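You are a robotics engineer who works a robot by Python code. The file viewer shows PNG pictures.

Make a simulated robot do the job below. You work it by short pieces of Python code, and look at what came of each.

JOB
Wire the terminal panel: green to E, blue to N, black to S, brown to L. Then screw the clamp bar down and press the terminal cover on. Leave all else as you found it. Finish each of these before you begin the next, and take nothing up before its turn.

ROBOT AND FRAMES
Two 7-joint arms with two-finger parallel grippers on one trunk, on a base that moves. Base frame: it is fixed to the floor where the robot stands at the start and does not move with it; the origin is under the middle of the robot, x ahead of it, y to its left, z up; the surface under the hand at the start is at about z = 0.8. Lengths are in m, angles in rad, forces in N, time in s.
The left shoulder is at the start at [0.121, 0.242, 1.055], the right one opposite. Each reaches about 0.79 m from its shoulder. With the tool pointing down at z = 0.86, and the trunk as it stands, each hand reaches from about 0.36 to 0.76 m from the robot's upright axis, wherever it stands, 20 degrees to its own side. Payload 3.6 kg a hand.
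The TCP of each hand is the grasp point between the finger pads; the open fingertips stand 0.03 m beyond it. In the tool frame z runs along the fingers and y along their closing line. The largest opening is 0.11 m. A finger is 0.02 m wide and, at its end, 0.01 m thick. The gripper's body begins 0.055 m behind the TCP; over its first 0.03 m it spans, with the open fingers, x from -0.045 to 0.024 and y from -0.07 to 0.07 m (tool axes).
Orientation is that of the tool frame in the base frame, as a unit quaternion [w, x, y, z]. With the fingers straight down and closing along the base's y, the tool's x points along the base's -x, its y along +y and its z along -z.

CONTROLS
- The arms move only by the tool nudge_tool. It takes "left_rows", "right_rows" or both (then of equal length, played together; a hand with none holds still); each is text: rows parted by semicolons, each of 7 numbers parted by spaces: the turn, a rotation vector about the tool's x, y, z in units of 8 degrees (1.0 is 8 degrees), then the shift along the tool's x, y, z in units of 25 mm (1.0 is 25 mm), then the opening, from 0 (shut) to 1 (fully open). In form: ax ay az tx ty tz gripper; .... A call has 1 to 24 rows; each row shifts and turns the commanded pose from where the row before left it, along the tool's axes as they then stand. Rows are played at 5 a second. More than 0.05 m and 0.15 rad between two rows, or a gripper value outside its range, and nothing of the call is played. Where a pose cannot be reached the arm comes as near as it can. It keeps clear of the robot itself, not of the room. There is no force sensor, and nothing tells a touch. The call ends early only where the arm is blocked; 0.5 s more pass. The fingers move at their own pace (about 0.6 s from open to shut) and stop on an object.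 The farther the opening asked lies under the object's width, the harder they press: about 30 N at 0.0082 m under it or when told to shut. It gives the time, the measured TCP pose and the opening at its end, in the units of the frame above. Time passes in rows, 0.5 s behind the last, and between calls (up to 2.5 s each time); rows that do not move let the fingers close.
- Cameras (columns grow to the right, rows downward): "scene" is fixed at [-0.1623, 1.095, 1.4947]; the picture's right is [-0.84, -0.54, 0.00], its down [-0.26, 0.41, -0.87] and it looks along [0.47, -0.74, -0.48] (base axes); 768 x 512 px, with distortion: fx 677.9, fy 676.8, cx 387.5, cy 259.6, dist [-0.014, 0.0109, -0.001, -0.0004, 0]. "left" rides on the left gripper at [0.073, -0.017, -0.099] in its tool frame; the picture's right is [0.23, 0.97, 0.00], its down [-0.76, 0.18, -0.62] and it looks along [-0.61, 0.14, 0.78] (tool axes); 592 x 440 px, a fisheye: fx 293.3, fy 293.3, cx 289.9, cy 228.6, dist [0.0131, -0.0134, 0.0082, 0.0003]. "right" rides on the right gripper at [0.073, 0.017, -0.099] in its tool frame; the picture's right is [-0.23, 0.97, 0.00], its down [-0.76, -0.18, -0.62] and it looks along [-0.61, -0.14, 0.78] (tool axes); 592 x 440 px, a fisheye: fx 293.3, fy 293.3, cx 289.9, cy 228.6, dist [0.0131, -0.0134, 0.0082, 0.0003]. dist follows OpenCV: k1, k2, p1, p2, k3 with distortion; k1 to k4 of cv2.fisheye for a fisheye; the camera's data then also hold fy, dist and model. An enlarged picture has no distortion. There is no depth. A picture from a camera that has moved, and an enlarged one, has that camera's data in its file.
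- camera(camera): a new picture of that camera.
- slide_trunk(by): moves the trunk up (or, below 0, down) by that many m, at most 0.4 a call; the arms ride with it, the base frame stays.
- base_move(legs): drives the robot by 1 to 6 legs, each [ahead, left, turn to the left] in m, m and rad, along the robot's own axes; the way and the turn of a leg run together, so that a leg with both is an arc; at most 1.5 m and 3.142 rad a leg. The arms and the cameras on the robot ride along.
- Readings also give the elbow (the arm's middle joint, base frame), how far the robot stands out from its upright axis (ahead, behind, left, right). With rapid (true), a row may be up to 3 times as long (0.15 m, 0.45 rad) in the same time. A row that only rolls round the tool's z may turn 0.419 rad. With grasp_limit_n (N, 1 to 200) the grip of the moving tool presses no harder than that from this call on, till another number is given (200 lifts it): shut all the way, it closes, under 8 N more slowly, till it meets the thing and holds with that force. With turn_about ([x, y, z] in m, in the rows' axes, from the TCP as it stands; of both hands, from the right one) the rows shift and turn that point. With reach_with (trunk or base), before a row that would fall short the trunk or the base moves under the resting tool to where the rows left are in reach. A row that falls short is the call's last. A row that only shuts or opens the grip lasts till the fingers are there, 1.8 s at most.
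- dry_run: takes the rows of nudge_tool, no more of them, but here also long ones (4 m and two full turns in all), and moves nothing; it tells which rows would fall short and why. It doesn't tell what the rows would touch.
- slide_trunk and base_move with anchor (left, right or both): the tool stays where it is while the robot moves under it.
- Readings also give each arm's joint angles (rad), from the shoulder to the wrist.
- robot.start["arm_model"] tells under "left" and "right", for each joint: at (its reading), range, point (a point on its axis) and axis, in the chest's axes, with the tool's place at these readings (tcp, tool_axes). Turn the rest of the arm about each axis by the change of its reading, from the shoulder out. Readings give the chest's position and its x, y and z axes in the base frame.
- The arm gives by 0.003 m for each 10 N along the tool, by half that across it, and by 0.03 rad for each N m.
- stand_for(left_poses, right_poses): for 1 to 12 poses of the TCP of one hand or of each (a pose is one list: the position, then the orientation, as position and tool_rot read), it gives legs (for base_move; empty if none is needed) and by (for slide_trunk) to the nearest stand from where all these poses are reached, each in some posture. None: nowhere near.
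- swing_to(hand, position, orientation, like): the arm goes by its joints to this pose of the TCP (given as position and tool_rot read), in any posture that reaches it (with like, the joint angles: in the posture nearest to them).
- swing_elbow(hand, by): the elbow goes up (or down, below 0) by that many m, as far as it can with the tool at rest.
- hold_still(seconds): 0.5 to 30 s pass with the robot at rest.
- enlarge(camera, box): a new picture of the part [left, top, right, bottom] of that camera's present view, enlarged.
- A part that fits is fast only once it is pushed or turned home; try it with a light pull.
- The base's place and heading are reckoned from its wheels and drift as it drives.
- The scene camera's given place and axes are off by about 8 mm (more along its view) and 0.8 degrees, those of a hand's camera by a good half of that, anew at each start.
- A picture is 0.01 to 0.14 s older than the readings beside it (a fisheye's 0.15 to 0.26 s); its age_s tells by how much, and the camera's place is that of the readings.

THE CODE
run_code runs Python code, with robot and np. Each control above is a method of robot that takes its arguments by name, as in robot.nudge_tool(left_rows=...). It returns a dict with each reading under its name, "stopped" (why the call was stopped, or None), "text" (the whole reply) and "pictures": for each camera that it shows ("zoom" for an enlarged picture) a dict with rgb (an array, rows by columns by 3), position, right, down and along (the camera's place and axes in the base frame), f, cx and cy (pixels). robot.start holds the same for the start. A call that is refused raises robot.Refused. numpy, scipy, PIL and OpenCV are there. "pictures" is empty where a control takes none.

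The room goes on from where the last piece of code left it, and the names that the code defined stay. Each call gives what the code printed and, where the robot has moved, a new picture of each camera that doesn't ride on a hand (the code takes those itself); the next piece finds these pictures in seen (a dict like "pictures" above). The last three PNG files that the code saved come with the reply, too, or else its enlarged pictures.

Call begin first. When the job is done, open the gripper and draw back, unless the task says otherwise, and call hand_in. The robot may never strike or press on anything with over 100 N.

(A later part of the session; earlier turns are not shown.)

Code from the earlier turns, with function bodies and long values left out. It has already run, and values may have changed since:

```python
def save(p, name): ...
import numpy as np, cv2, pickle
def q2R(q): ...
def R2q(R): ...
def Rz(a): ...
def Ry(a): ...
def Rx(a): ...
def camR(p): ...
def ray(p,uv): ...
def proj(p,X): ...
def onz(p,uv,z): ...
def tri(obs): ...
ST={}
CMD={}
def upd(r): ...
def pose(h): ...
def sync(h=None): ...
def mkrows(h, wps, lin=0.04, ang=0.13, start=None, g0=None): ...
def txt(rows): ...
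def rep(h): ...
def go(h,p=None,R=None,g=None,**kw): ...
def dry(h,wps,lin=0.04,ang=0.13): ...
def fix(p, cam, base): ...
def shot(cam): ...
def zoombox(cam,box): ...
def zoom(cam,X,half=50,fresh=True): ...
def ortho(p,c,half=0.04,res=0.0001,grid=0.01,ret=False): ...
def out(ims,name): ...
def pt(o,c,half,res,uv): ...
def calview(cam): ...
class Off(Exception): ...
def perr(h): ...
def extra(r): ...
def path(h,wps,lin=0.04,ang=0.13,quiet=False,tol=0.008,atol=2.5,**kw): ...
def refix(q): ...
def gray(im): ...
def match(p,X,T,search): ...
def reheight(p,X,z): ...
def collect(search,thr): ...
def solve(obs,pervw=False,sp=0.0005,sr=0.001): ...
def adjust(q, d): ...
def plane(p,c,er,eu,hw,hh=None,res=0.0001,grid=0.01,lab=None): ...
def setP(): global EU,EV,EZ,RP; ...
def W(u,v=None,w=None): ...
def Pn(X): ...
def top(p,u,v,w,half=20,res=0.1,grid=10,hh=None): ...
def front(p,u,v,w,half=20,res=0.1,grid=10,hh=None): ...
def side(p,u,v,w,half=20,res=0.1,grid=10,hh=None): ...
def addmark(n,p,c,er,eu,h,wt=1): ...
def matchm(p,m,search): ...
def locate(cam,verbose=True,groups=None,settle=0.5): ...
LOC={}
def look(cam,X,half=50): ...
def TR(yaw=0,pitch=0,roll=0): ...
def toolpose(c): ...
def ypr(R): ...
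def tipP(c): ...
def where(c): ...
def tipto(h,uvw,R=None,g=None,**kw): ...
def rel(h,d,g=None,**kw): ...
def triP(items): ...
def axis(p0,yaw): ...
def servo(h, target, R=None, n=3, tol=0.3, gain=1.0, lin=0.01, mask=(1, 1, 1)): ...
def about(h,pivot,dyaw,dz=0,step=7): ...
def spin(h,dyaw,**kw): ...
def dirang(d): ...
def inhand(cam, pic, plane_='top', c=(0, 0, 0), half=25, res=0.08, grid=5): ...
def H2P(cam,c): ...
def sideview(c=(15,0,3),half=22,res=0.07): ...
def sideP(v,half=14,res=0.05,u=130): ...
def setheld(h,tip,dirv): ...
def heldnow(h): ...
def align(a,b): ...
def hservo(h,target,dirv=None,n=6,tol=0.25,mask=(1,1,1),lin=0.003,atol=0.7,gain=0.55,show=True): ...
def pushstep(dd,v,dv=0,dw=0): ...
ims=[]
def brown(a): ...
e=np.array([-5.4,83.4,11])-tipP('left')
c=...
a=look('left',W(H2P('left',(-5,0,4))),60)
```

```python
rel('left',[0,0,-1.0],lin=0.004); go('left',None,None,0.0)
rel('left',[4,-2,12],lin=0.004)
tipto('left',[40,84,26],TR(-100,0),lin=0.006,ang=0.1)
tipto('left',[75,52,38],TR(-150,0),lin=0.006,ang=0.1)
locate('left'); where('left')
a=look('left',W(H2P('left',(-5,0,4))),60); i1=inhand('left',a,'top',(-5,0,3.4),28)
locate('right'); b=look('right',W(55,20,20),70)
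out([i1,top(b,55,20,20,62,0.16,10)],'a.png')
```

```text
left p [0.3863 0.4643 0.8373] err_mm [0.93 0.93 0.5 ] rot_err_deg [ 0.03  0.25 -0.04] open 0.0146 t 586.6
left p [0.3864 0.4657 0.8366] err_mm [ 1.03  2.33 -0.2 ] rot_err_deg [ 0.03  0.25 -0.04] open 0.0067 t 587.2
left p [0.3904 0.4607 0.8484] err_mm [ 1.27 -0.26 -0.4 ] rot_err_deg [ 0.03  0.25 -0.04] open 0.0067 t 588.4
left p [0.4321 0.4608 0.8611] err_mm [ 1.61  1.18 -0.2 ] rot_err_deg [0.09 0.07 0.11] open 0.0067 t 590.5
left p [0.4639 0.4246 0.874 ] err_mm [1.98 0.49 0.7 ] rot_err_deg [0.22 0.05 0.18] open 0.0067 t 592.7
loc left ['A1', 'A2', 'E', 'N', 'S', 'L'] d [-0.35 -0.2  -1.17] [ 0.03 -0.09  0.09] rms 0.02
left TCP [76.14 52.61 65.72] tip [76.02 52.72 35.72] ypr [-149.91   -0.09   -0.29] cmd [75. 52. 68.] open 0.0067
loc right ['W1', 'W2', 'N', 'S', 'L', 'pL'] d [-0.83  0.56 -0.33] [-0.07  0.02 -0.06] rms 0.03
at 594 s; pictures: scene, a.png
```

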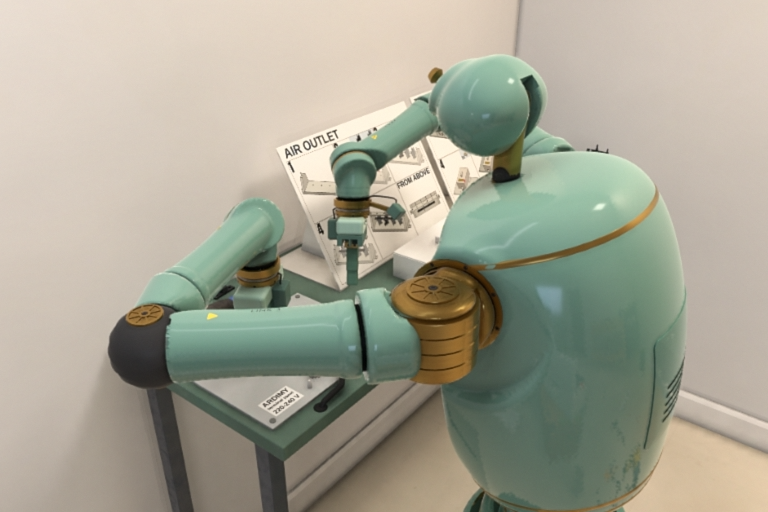

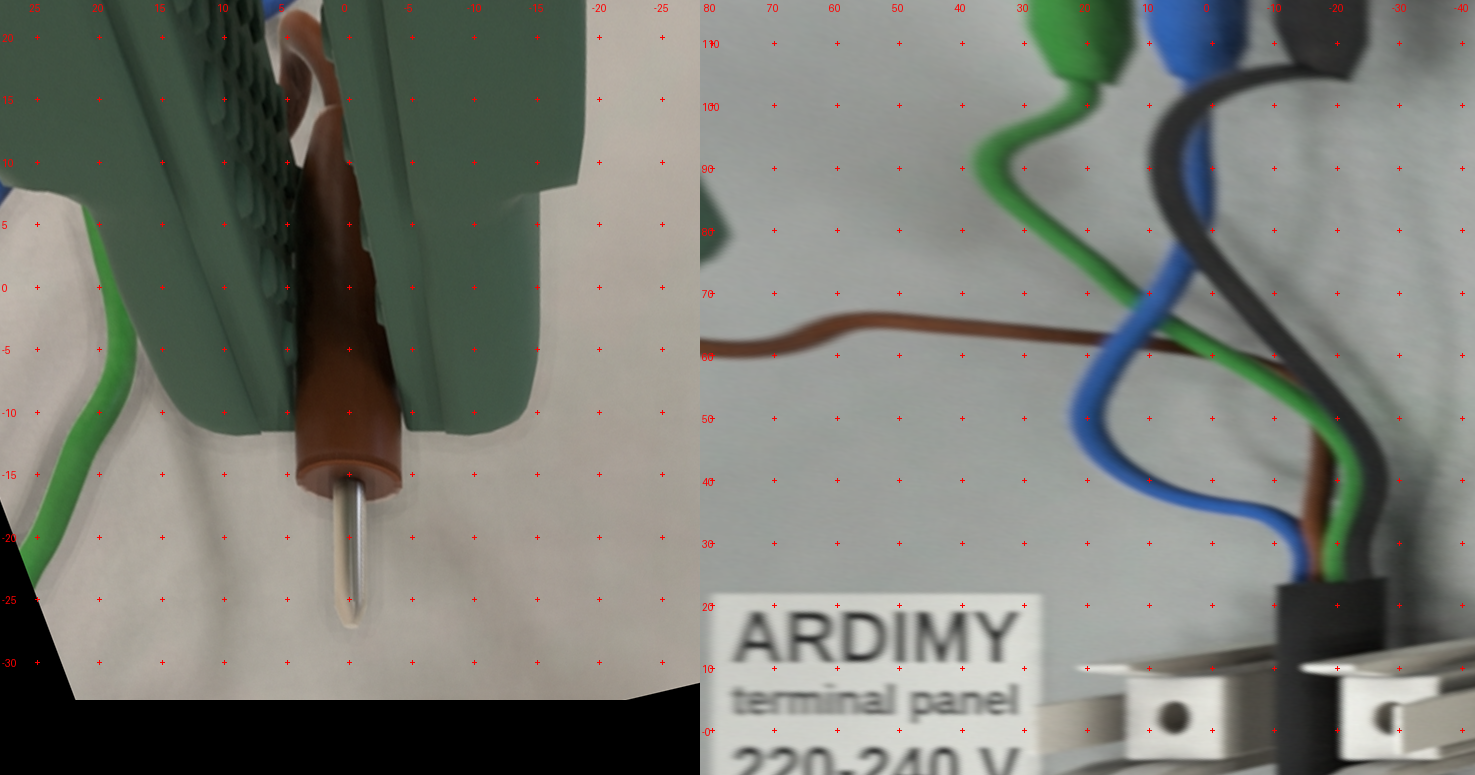

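```python
go('right',W(95,-220,66),TR(35,0,15))
def rear(r_,yaw):
    d=np.array([np.cos(np.radians(yaw)),np.sin(np.radians(yaw)),0]); R=TR(yaw-180,0)
    return (W(np.array(r_)+13*d-[0,0,3])-R[:,2]*0.03,R,None)
path('left',[rear((35,68,42),70),rear((38,50,64),55),rear((42,25,78),35),rear((54,-5,80),5)],lin=0.005,ang=0.1)
locate('right'); b=look('right',W(50,0,40),75); i1=side(b,55,0,40,55,0.16,10)
path('left',[rear((72,-28,60),0),rear((86,-30,36),0)],lin=0.005,ang=0.1)
locate('right'); b=look('right',W(60,-10,25),75); i2=side(b,60,-10,35,55,0.16,10)
out([i1,i2],'a.png')
```

```text
right p [0.4541 0.1496 0.8723] err_mm [ 0.96 -1.92  1.  ] rot_err_deg [-0.   -0.16 -0.22] open 0.0001 t 594.4
left p [0.4505 0.3705 0.9101] err_mm [ 2.47  1.09 -2.2 ] rot_err_deg [0.   0.23 0.02] open 0.0071 t 601.8
loc right ['W1', 'W2', 'L', 'pL'] d [-1.18  0.16 -0.97] [-0.11  0.   -0.11] rms 0.03
left p [0.4776 0.3403 0.8675] err_mm [ 0.46  0.26 -0.8 ] rot_err_deg [ 0.25  0.33 -0.14] open 0.0071 t 605.3
loc right ['W1', 'W2', 'L', 'pL'] d [-1.12  0.2  -0.91] [-0.1   0.01 -0.11] rms 0.03
at 606 s; pictures: scene, a.png
```

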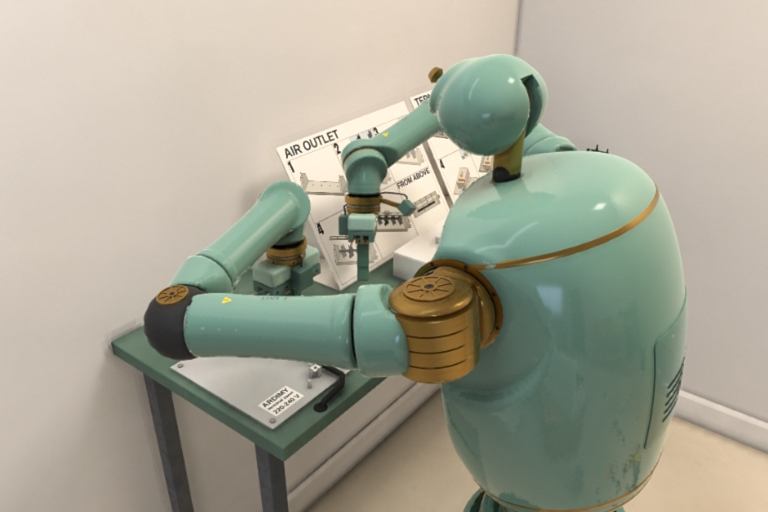

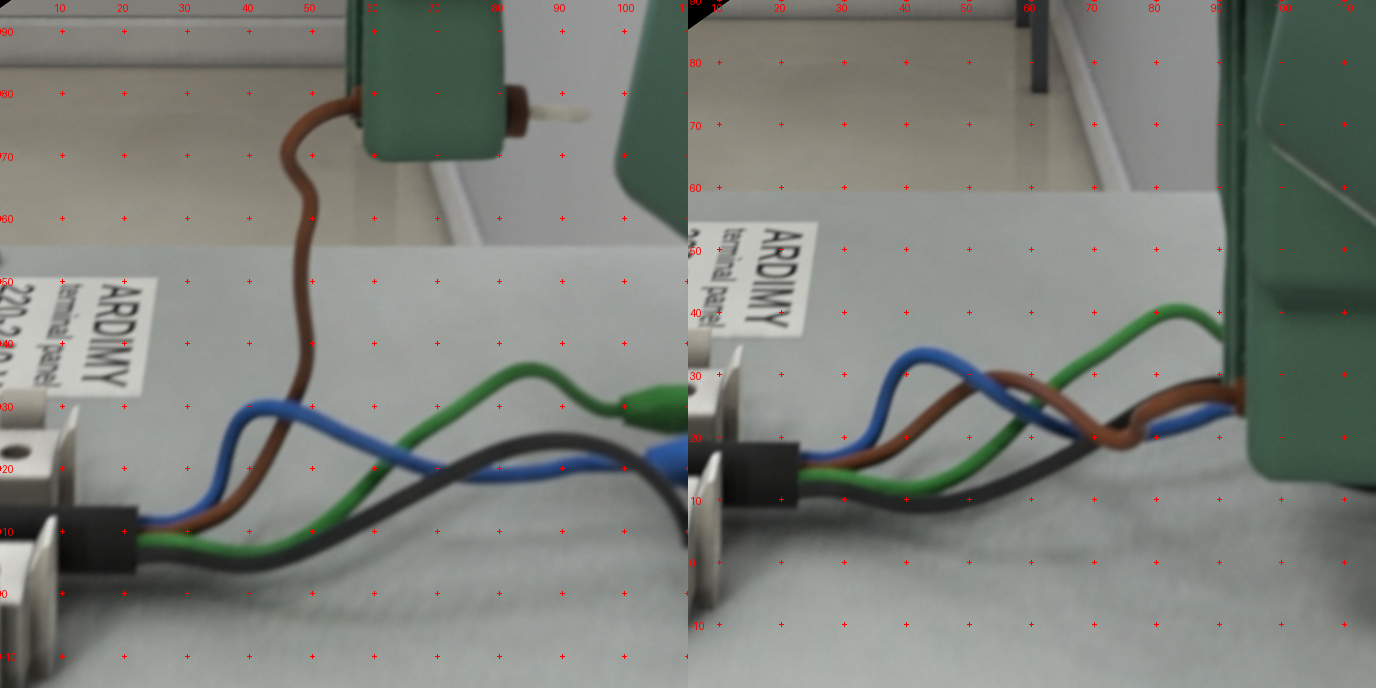

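```python
tipto('left',[98,-38,32],TR(-180,0),lin=0.004); tipto('left',[98,-38,14],lin=0.004); tipto('left',[99,-30,14],lin=0.003)
locate('left'); where('left'); locate('right')
a=look('left',W(H2P('left',(-20,0,4))),60); b=look('right',W(H2P('left',(-20,0,3))),50)
out([inhand('left',a,'top',(-20,0,3.3),24,0.07),side(b,118,tipP('left')[1],16,24,0.07,5)],'a.png')
b=look('right',W(65,-5,15),70); a=look('left',W(65,-5,15),90); out([top(b,65,-5,18,55,0.16,10),top(a,65,-5,18,55,0.16,10)],'b.png')
```

```text
left p [0.4761 0.332  0.866 ] err_mm [ 0.79 -0.19 -1.3 ] rot_err_deg [ 0.25  0.33 -0.26] open 0.0071 t 607.8
left p [0.4756 0.3327 0.8471] err_mm [ 0.29  0.51 -2.2 ] rot_err_deg [ 0.25  0.33 -0.26] open 0.0071 t 609.1
left p [0.4784 0.3398 0.8485] err_mm [ 1.26 -0.24 -0.8 ] rot_err_deg [ 0.24  0.22 -0.26] open 0.0071 t 610.0
loc left ['E', 'N', 'S', 'L'] d [ 0.23 -0.16  0.48] [-0.    0.01 -0.01] rms 0.02
left TCP [ 99.13 -30.76  41.85] tip [ 98.98 -30.66  11.85] ypr [179.56  -0.3   -0.2 ] cmd [ 99. -30.  44.] open 0.0071
loc right ['W1', 'W2', 'L', 'pL'] d [-1.12  0.16 -0.96] [-0.11  0.   -0.11] rms 0.03
at 611 s; pictures: scene, a.png, b.png
```

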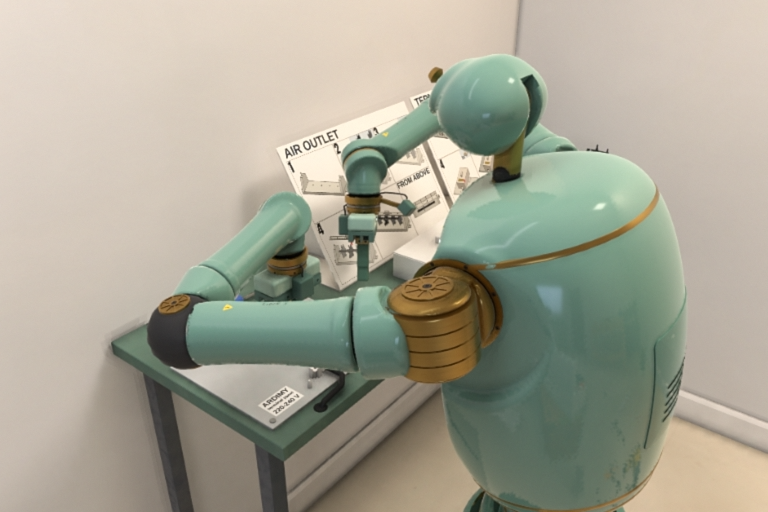

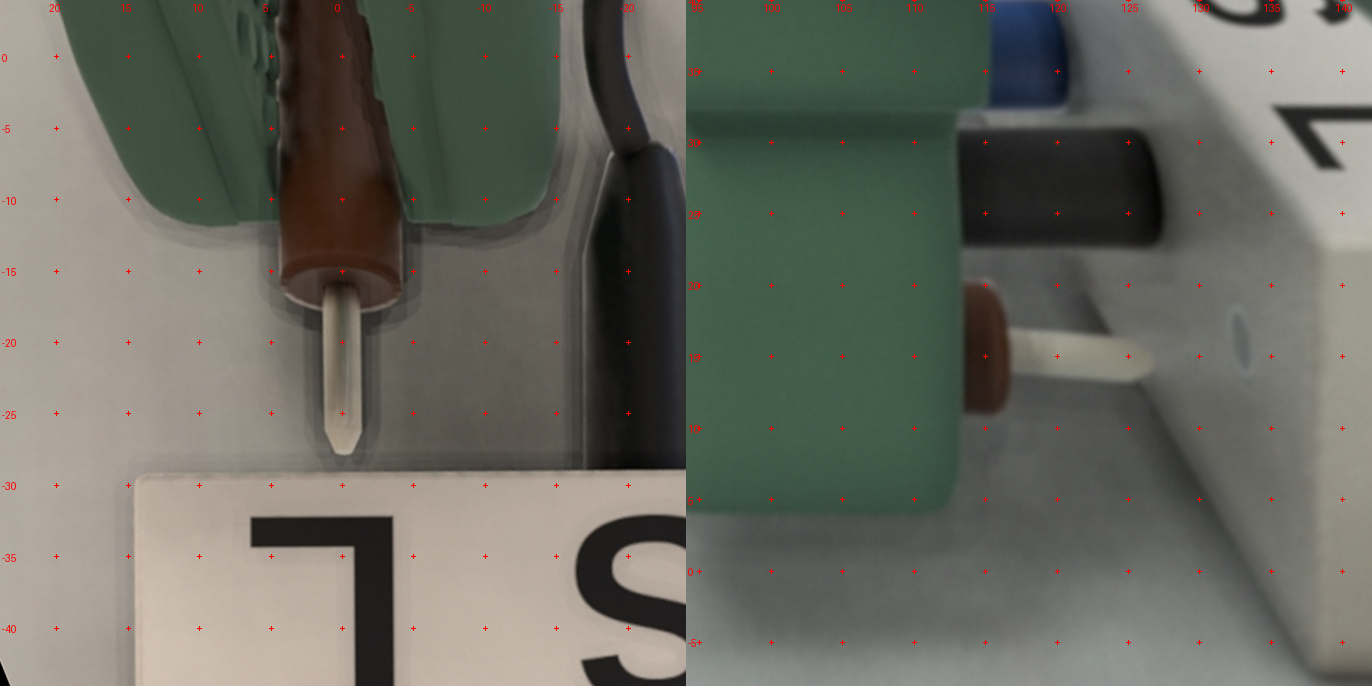

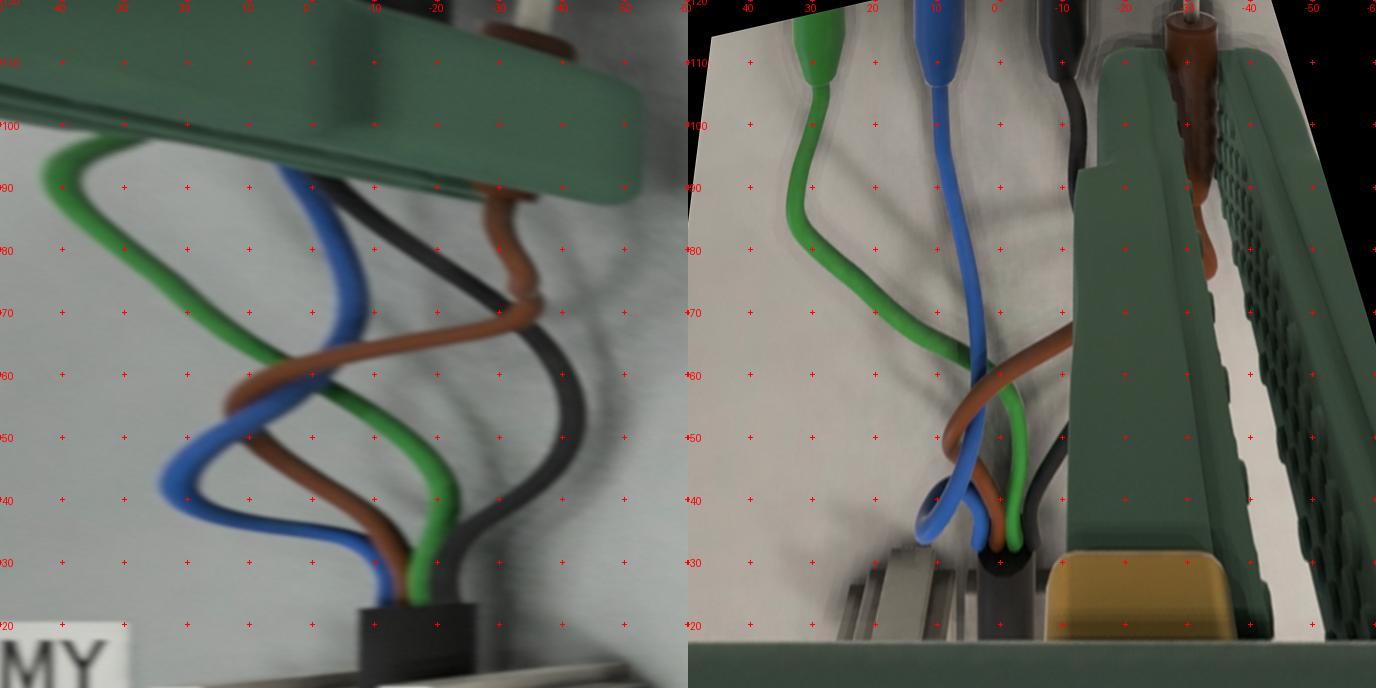

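```python
setheld('left',[126.8,-30.8,14.8],[1,-0.005,-0.05])
hservo('left',[131,-30.0,16.0],[1,0,0],mask=(1,1,1),tol=0.45,n=6)
ims=[sideP(-30,12,0.05,128),pushstep(5,-30),pushstep(4,-30)]
out(ims,'a.png')
b=look('right',W(65,-5,15),70); out([top(b,65,-5,18,55,0.16,10)],'b.png')
```

```text
[[4.26, 0.91, 1.19], [0.17, -0.2, 0.69], [0.35, -0.56, -0.19], [0.36, -0.55, -0.17], [-0.4, 0.17, 0.22]]
held [131.4  -30.17  15.78] dir [1. 0. 0.] cmd-act [-0.5   0.02  2.21]
tip [135.41 -30.05  15.52] cmd-act [ 0.51 -0.03  2.48]
tip [138.87 -30.06  15.73] cmd-act [ 1.02 -0.04  2.24]
at 619 s; pictures: scene, a.png, b.png
```

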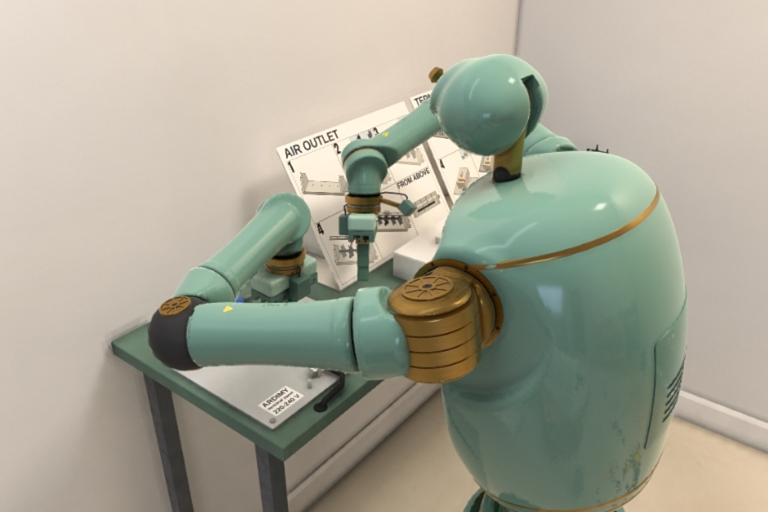

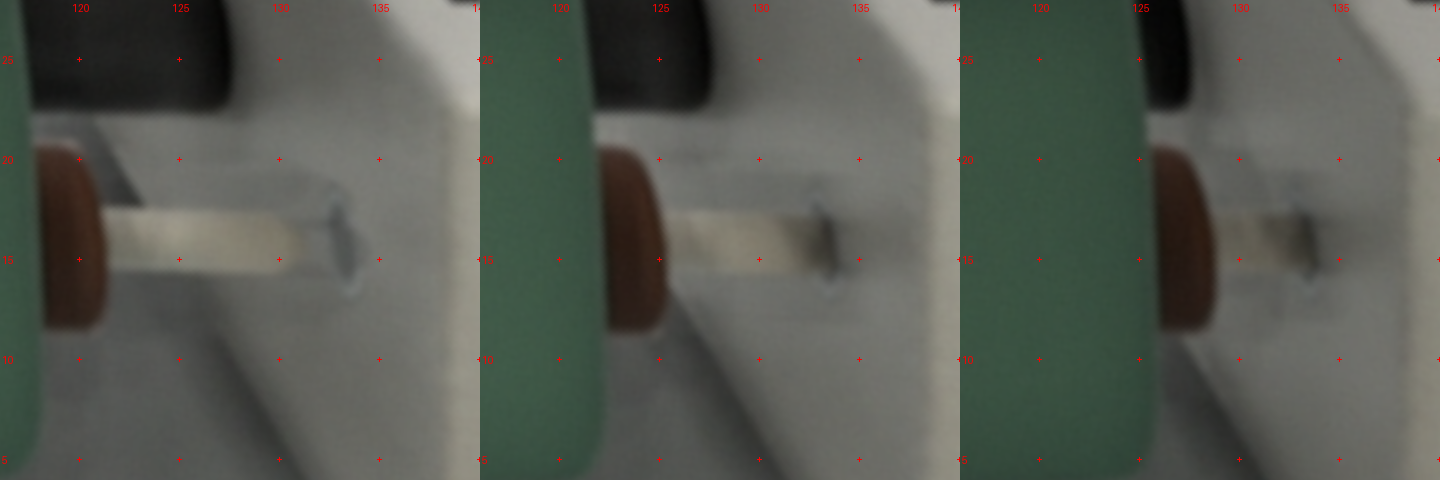

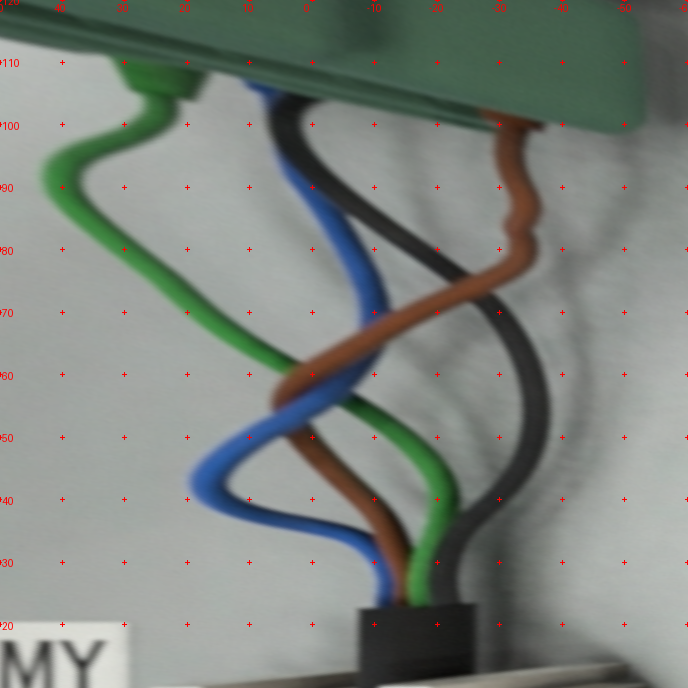

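```python
ims=[pushstep(4,-30),pushstep(2.8,-30),pushstep(1.5,-30),pushstep(1.2,-30)]
out(ims,'a.png')
```

```text
tip [142.46 -30.06  15.68] cmd-act [ 1.35 -0.11  2.2 ]
tip [144.52 -30.    15.47] cmd-act [ 2.04 -0.17  2.36]
tip [144.87 -30.06  15.48] cmd-act [ 3.16 -0.07  2.31]
tip [144.82 -30.02  15.23] cmd-act [ 4.35 -0.05  2.49]
at 625 s; pictures: scene, a.png
```

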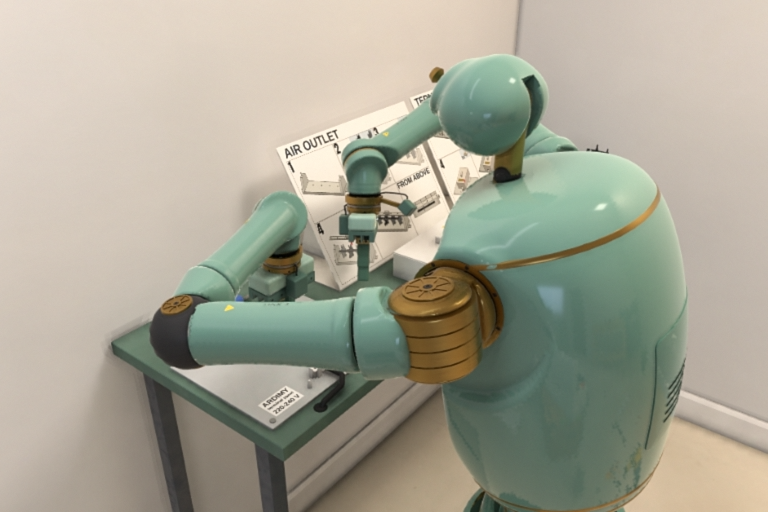

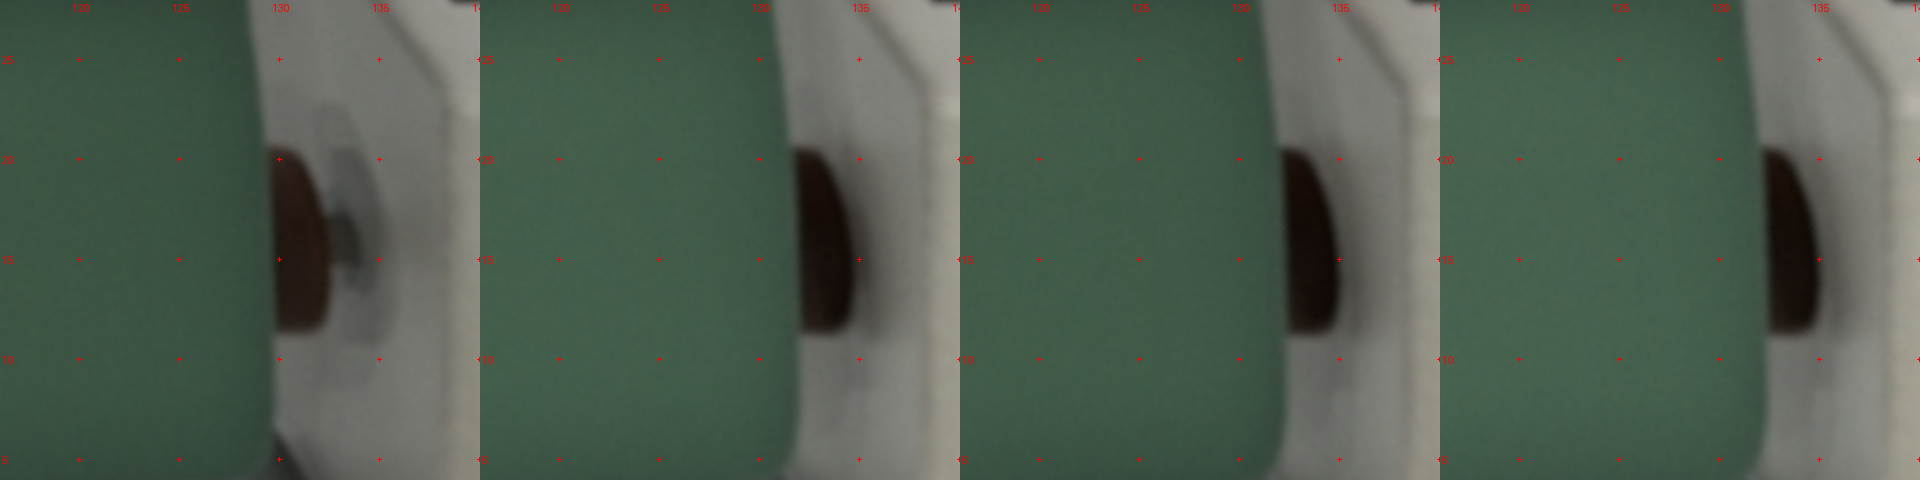

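```python
pushstep(-4,-30); pushstep(-2.2,-30)
rel('left',[3.7,0,0],lin=0.002,quiet=True); rel('left',[-1.7,0,0],lin=0.002,quiet=True)
go('left',None,None,0.093); rel('left',[0,0,45],lin=0.005)
tipto('left',[60,0,62],TR(-180,0),0.8)
locate('left'); a=look('left',W(90,0,16),115); locate('right'); b=look('right',W(80,0,16),80)
out([top(a,85,0,16,65,0.16,10),side(b,75,-10,25,65,0.16,10,40)],'a.png')
```

```text
tip [144.86 -30.03  15.4 ] cmd-act [ 0.48 -0.03  2.51]
tip [144.84 -30.04  15.44] cmd-act [-1.49 -0.02  2.71]
left p [0.4949 0.3396 0.8468] err_mm [ 0.66  1.62 -2.11] rot_err_deg [-0.18  0.   -0.33] open 0.0099 t 629.5
left p [0.4943 0.3379 0.8921] err_mm [ 0.06 -0.08 -1.81] rot_err_deg [-0.18  0.   -0.33] open 0.0099 t 631.7
left p [0.4408 0.3768 0.8969] err_mm [-0.72  2.82 -0.4 ] rot_err_deg [ 0.1  -0.23 -0.25] open 0.088 t 632.6
loc left ['E', 'N', 'S', 'L', 'pR', 'pL'] d [0.38 0.87 0.09] [-0.01 -0.    0.02] rms 0.02
loc right ['W1', 'W2'] d [-2.01  0.09  0.87] [-0.01 -0.02 -0.  ] rms 0.01
at 634 s; pictures: scene, a.png
```

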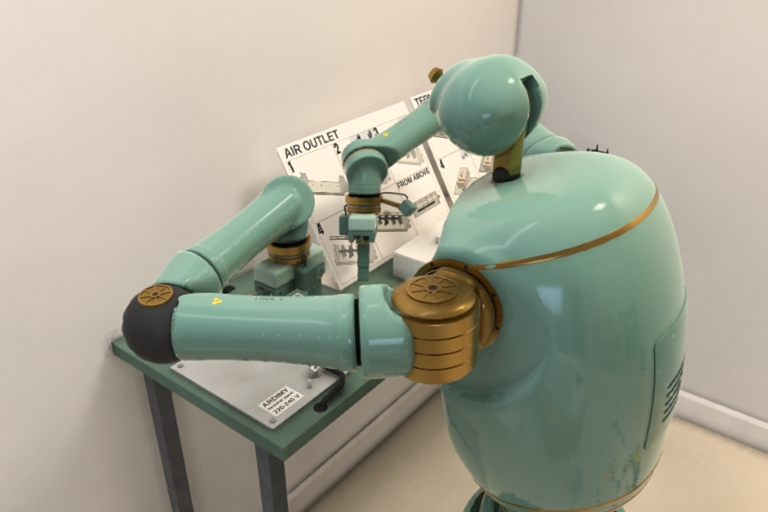

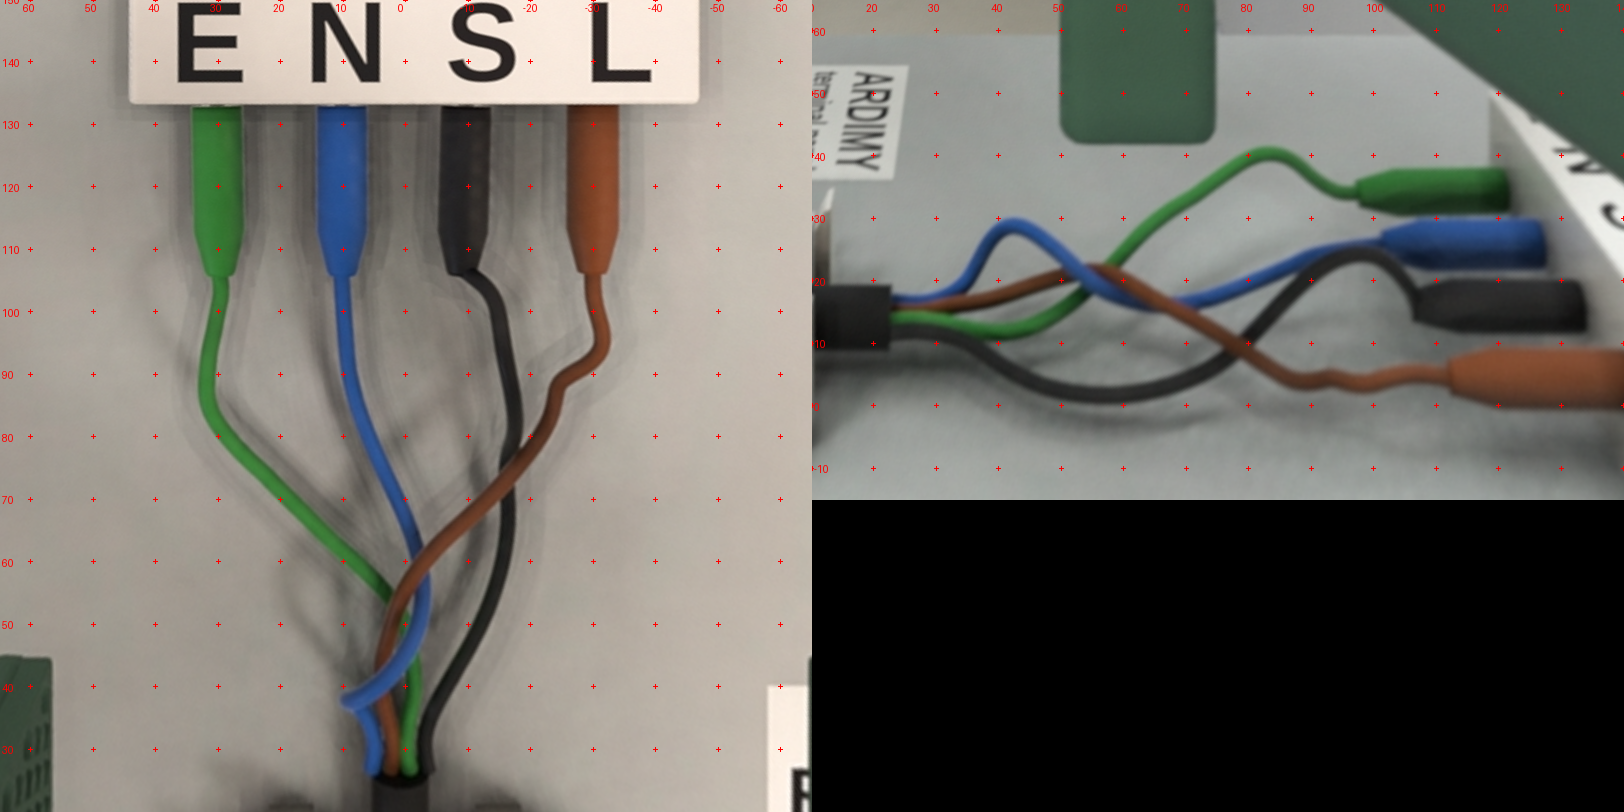

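```python
rel('left',[0,0,30]); spin('left',180)
go('right',W(40,-300,150),TR(20,0,0))
tipto('left',[215,-60,70],TR(0,0),1.0)
locate('left'); where('left'); s1=LOC['left']; a1=look('left',W(322,-66,5),50); d1=look('left',W(270,-50,10),150)
tipto('left',[235,-10,70],TR(-15,0),1.0)
locate('left'); s2=LOC['left']; a2=look('left',W(322,-66,5),50); d2=look('left',W(270,-50,10),150)
out([top(a1,322,-66,0,35,0.1,10),top(a2,322,-66,0,35,0.1,10)],'a.png')
out([s1,s2],'b.png'); out([top(d1,290,-55,-4,125,0.3,20,80),top(d2,290,-55,-4,125,0.3,20,80)],'c.png')
print(Pn(s1['position']),Pn(s2['position']))
```

```text
left p [0.4429 0.3763 0.9259] err_mm [ 1.38  2.32 -1.4 ] rot_err_deg [ 0.    0.   -0.14] open 0.088 t 634.3
left p [0.4421 0.3749 0.9253] err_mm [ 0.58  0.92 -2.  ] rot_err_deg [-0.1   0.23 -0.02] open 0.088 t 636.6
right p [0.3902 0.0754 0.9555] err_mm [ 0.18 -2.36  0.2 ] rot_err_deg [0.23 0.03 0.3 ] open 0.0001 t 637.8
left p [0.592  0.2975 0.906 ] err_mm [ 2.66 -0.48  0.7 ] rot_err_deg [-0.    0.   -0.37] open 0.1099 t 640.0
loc left ['E', 'N', 'S', 'L'] d [-0.3   0.65  0.23] [-0.01 -0.02  0.02] rms 0.02
left TCP [217.93 -60.3   99.72] tip [217.93 -60.3   69.72] ypr [-0.28  0.   -0.01] cmd [215. -60. 100.] open 0.1099
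left p [0.6179 0.3446 0.9041] err_mm [ 3.41 -1.   -1.2 ] rot_err_deg [-0.18  0.27 -0.63] open 0.1099 t 641.6
loc left [] d [0. 0. 0.] [0. 0. 0.] rms -1.00
[139.4144 -77.3732 198.6002] [157.7892  -6.2183 197.3821]
at 642 s; pictures: scene, a.png, b.png, c.png
```

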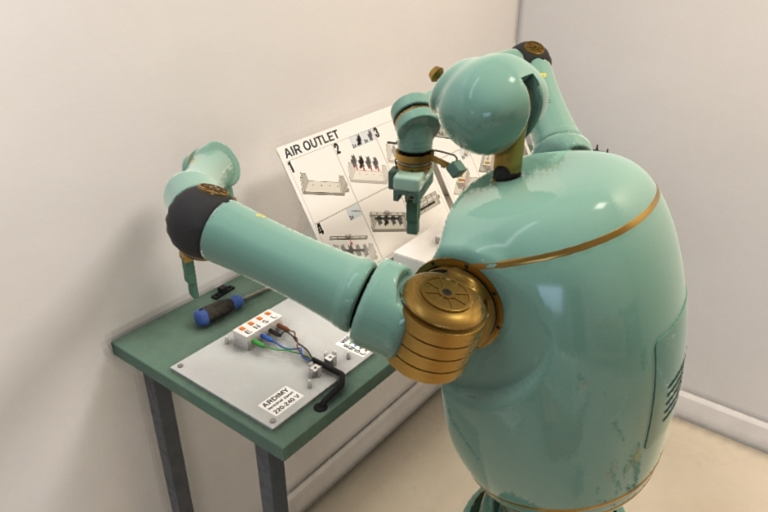

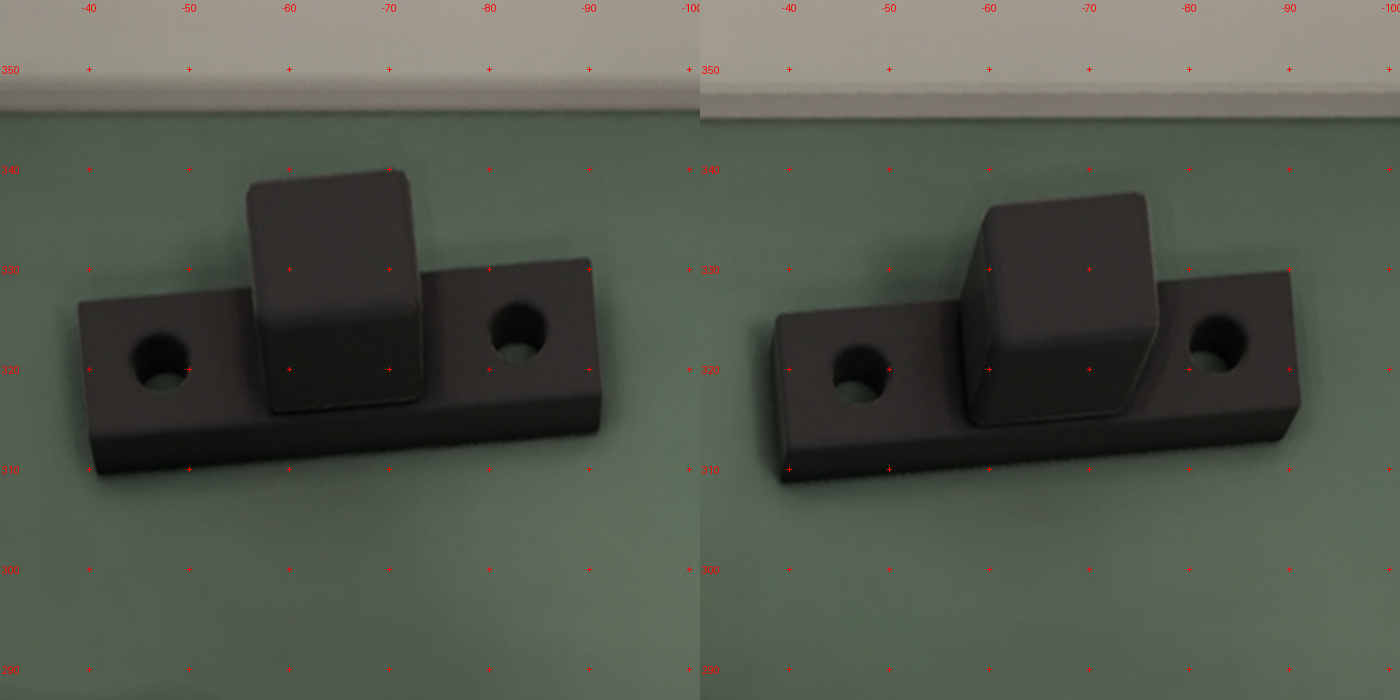

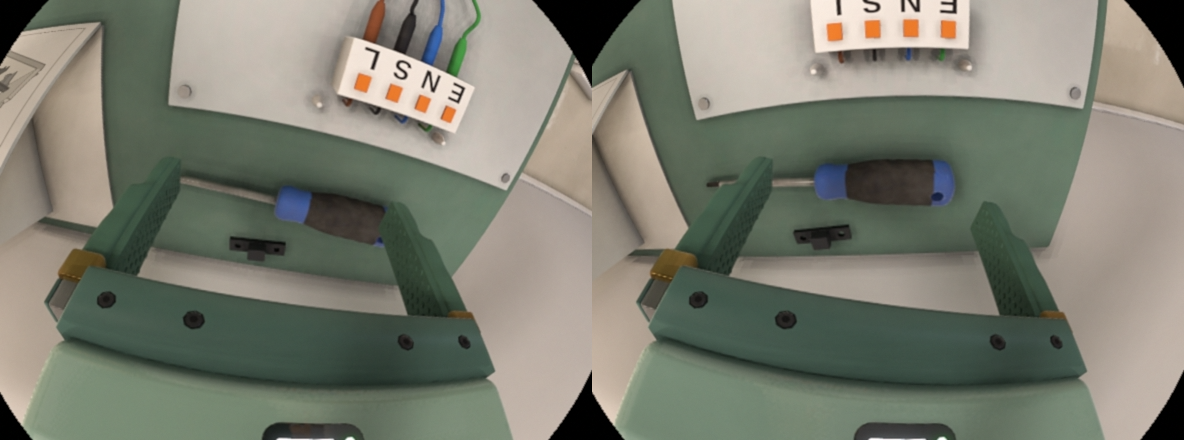

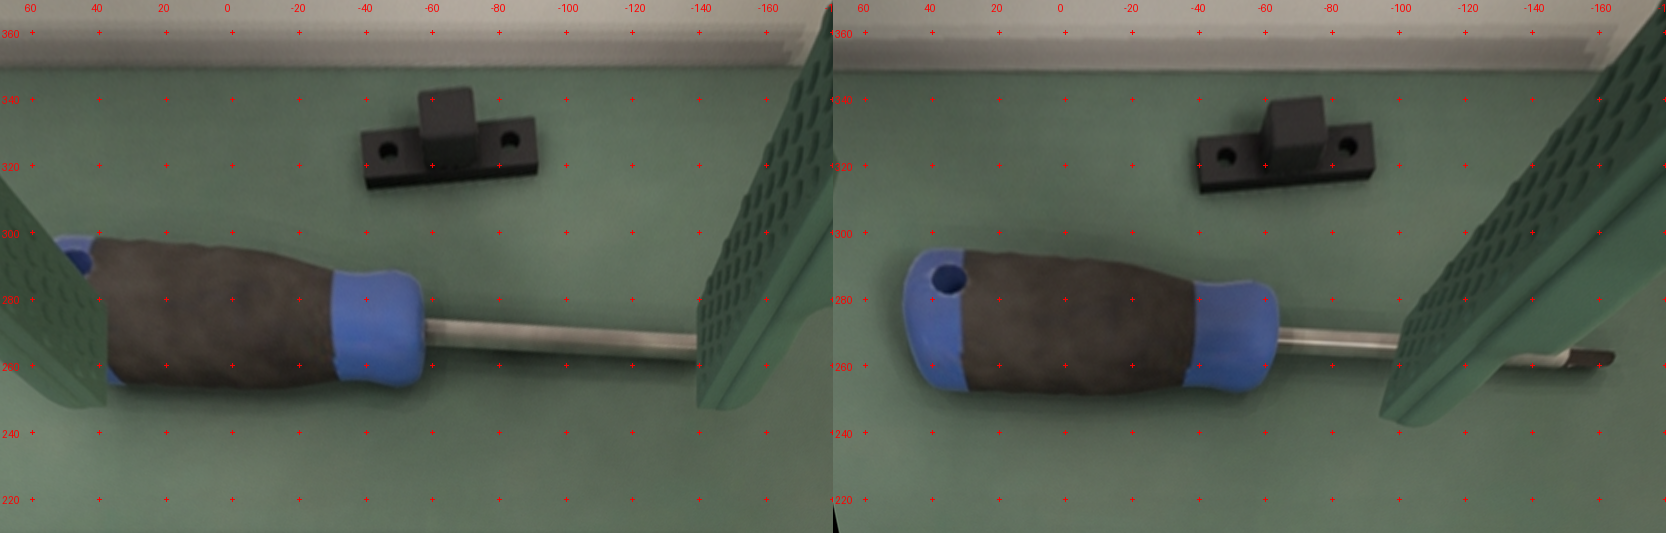

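```python
B=axis((323.2,-65.0),4.9); Rb_=TR(4.9,-21); zt=RP.T@Rb_[:,2]
tg=B(3.4,0,4.9)
dry('left',[(W(tg)-Rb_[:,2]*0.03,Rb_,0.25)])
tipto('left',[255,-66,60],Rb_,0.26)
locate('left'); where('left'); off=Pn(CMD['left'][0])-Pn(toolpose('left')[0]); print(off)
tipto('left',tg-28*zt+off,lin=0.015)
locate('left'); where('left')
a=look('left',W(323,-65,3),60)
out([top(a,323,-65,-1,35,0.1,10),LOC['left']],'a.png')
```

```text
every row is in reach
left p [0.6194 0.2877 0.8903] err_mm [ 1.67 -0.32 -3.01] rot_err_deg [ 0.11 -0.21 -0.11] open 0.0287 t 643.3
loc left ['E', 'N', 'S', 'L'] d [-0.34  0.93  0.07] [-0.01  0.01  0.  ] rms 0.02
left TCP [246.77 -67.87  85.  ] tip [257.56 -66.97  57.02] ypr [  4.7  -21.17   0.03] cmd [244.29 -66.92  88.01] open 0.0287
[-2.4772  0.9502  3.0084]
left p [0.6805 0.2828 0.866 ] err_mm [ 3.84 -0.36 -1.36] rot_err_deg [ 0.03  0.13 -0.24] open 0.0287 t 645.4
loc left [] d [0. 0. 0.] [0. 0. 0.] rms -1.00
left TCP [305.62 -64.77  58.81] tip [316.3  -63.84  30.79] ypr [  4.67 -20.94   0.11] cmd [303.4  -65.53  62.06] open 0.0287
at 646 s; pictures: scene, a.png
```

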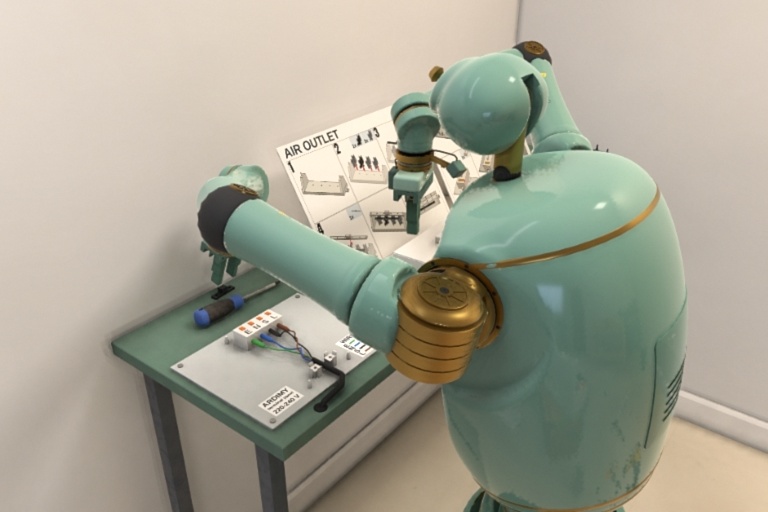

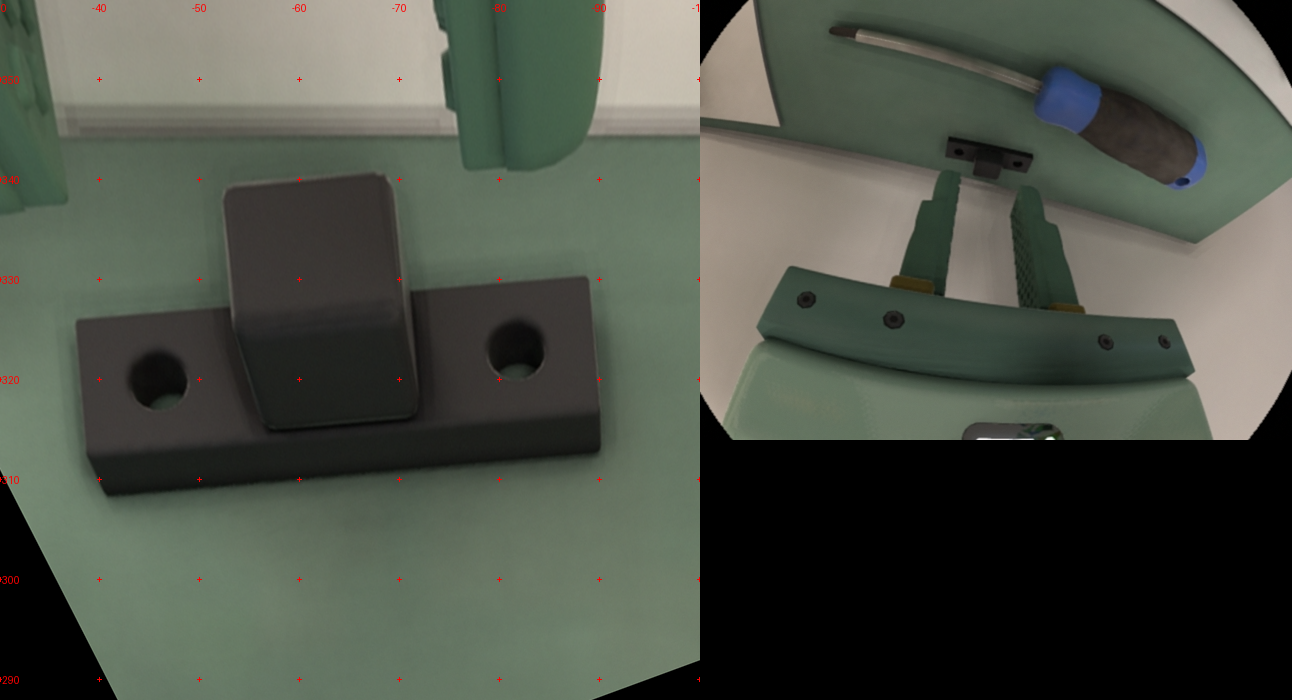

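```python
rel('left',[9.1,0.4,-25.5],lin=0.005); locate('left'); where('left')
a=look('left',W(322,-64,3),60)
out([top(a,322,-64,-1.5,35,0.1,10),inhand('left',a,'top',(-3,0,0),30)],'a.png')
```

```text
left p [0.6871 0.2828 0.8404] err_mm [ 1.35  0.2  -1.46] rot_err_deg [ 0.03  0.13 -0.24] open 0.0287 t 647.5
loc left [] d [0. 0. 0.] [0. 0. 0.] rms -1.00
left TCP [314.52 -65.68  34.21] tip [325.21 -64.69   6.2 ] ypr [  4.56 -20.97   0.27] cmd [312.5  -65.13  36.56] open 0.0287
at 648 s; pictures: scene, a.png
```

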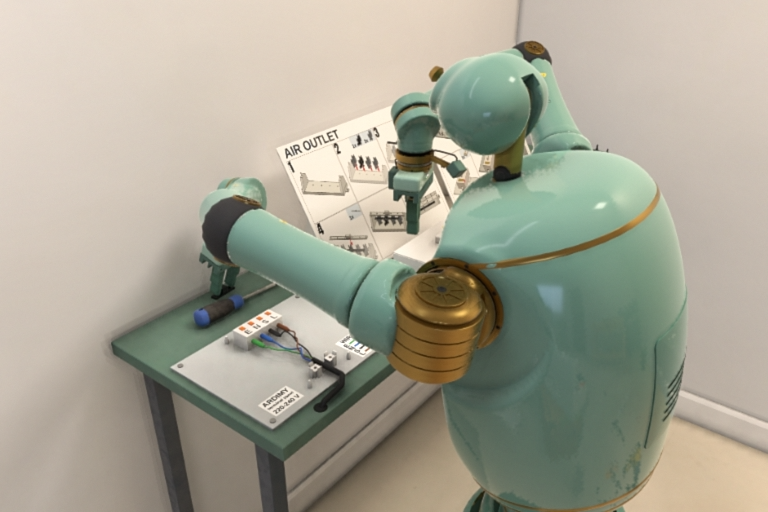

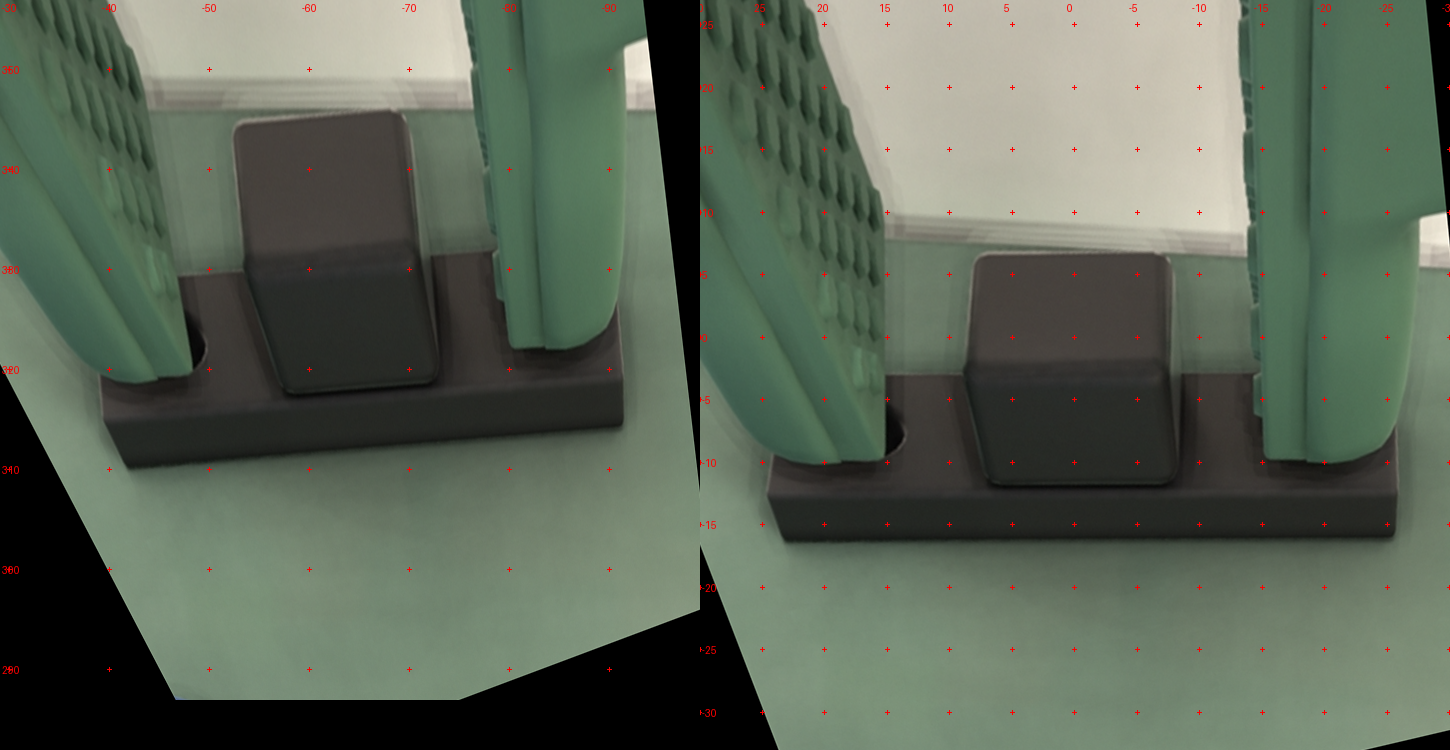

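```python
go('left',None,None,0.0)
rel('left',[-3,0,15],lin=0.005); rel('left',[-25,0,55],lin=0.015)
tipto('left',[120,0,75],TR(0,-21),lin=0.025)
tipto('left',[3,0,50],TR(0,-21),lin=0.02)
go('right',W(20,-185,70),TR(35,0,15))
locate('left'); where('left'); locate('right')
c=H2P('left',(-3,0,-3)); a=look('left',W(c),70); b=look('right',W(c),50)
out([top(a,c[0],c[1],tipP('left')[2]-6.7,35,0.1,10),side(b,c[0],c[1]-25.8,c[2],30,0.1,5)],'a.png'); out([LOC['left'],LOC['right']],'b.png')
```

```text
left p [0.6867 0.2828 0.841 ] err_mm [ 0.95  0.2  -0.86] rot_err_deg [ 0.03  0.13 -0.24] open 0.015 t 648.5
left p [0.685  0.2835 0.8555] err_mm [ 2.23  0.58 -1.36] rot_err_deg [ 0.03  0.13 -0.24] open 0.015 t 649.6
left p [0.6596 0.2858 0.9112] err_mm [ 1.69  0.25 -0.66] rot_err_deg [ 0.03  0.13 -0.24] open 0.015 t 651.1
left p [0.4927 0.3696 0.9075] err_mm [ 2.2   0.81 -0.81] rot_err_deg [-0.03  0.23 -0.02] open 0.015 t 653.1
NOTE ['left hand out of reach, approached as far as the arm can: row 6 (row 6: joint 4 at its end (1 is at the shoulder); short by 0.02 m and 0.0 rad)']
STOPPED None
left p [0.3941 0.3776 0.8839] err_mm [19.95 -3.53  0.59] rot_err_deg [ 0.34  0.32 -0.07] open 0.015 t 654.7
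Traceback (most recent call last):
  File "code87", line 5, in <module>
    tipto('left',[3,0,50],TR(0,-21),lin=0.02)
    ~~~~~^^^^^^^^^^^^^^^^^^^^^^^^^^^^^^^^^^^^
  File "code21", line 20, in tipto
    return go(h,W(uvw)-R[:,2]*0.03,R,g,**kw)
  File "code8", line 42, in go
    def go(h,p=None,R=None,g=None,**kw): return path(h,[(p,R,g)],**kw)
                                                ~~~~^^^^^^^^^^^^^^^^^^
  File "code13", line 19, in path
    print('STOPPED',r['stopped']); rep(h); sync(h); raise Off(h)
                                                    ^^^^^^^^^^^^
Off: left
at 655 s; pictures: scene
```

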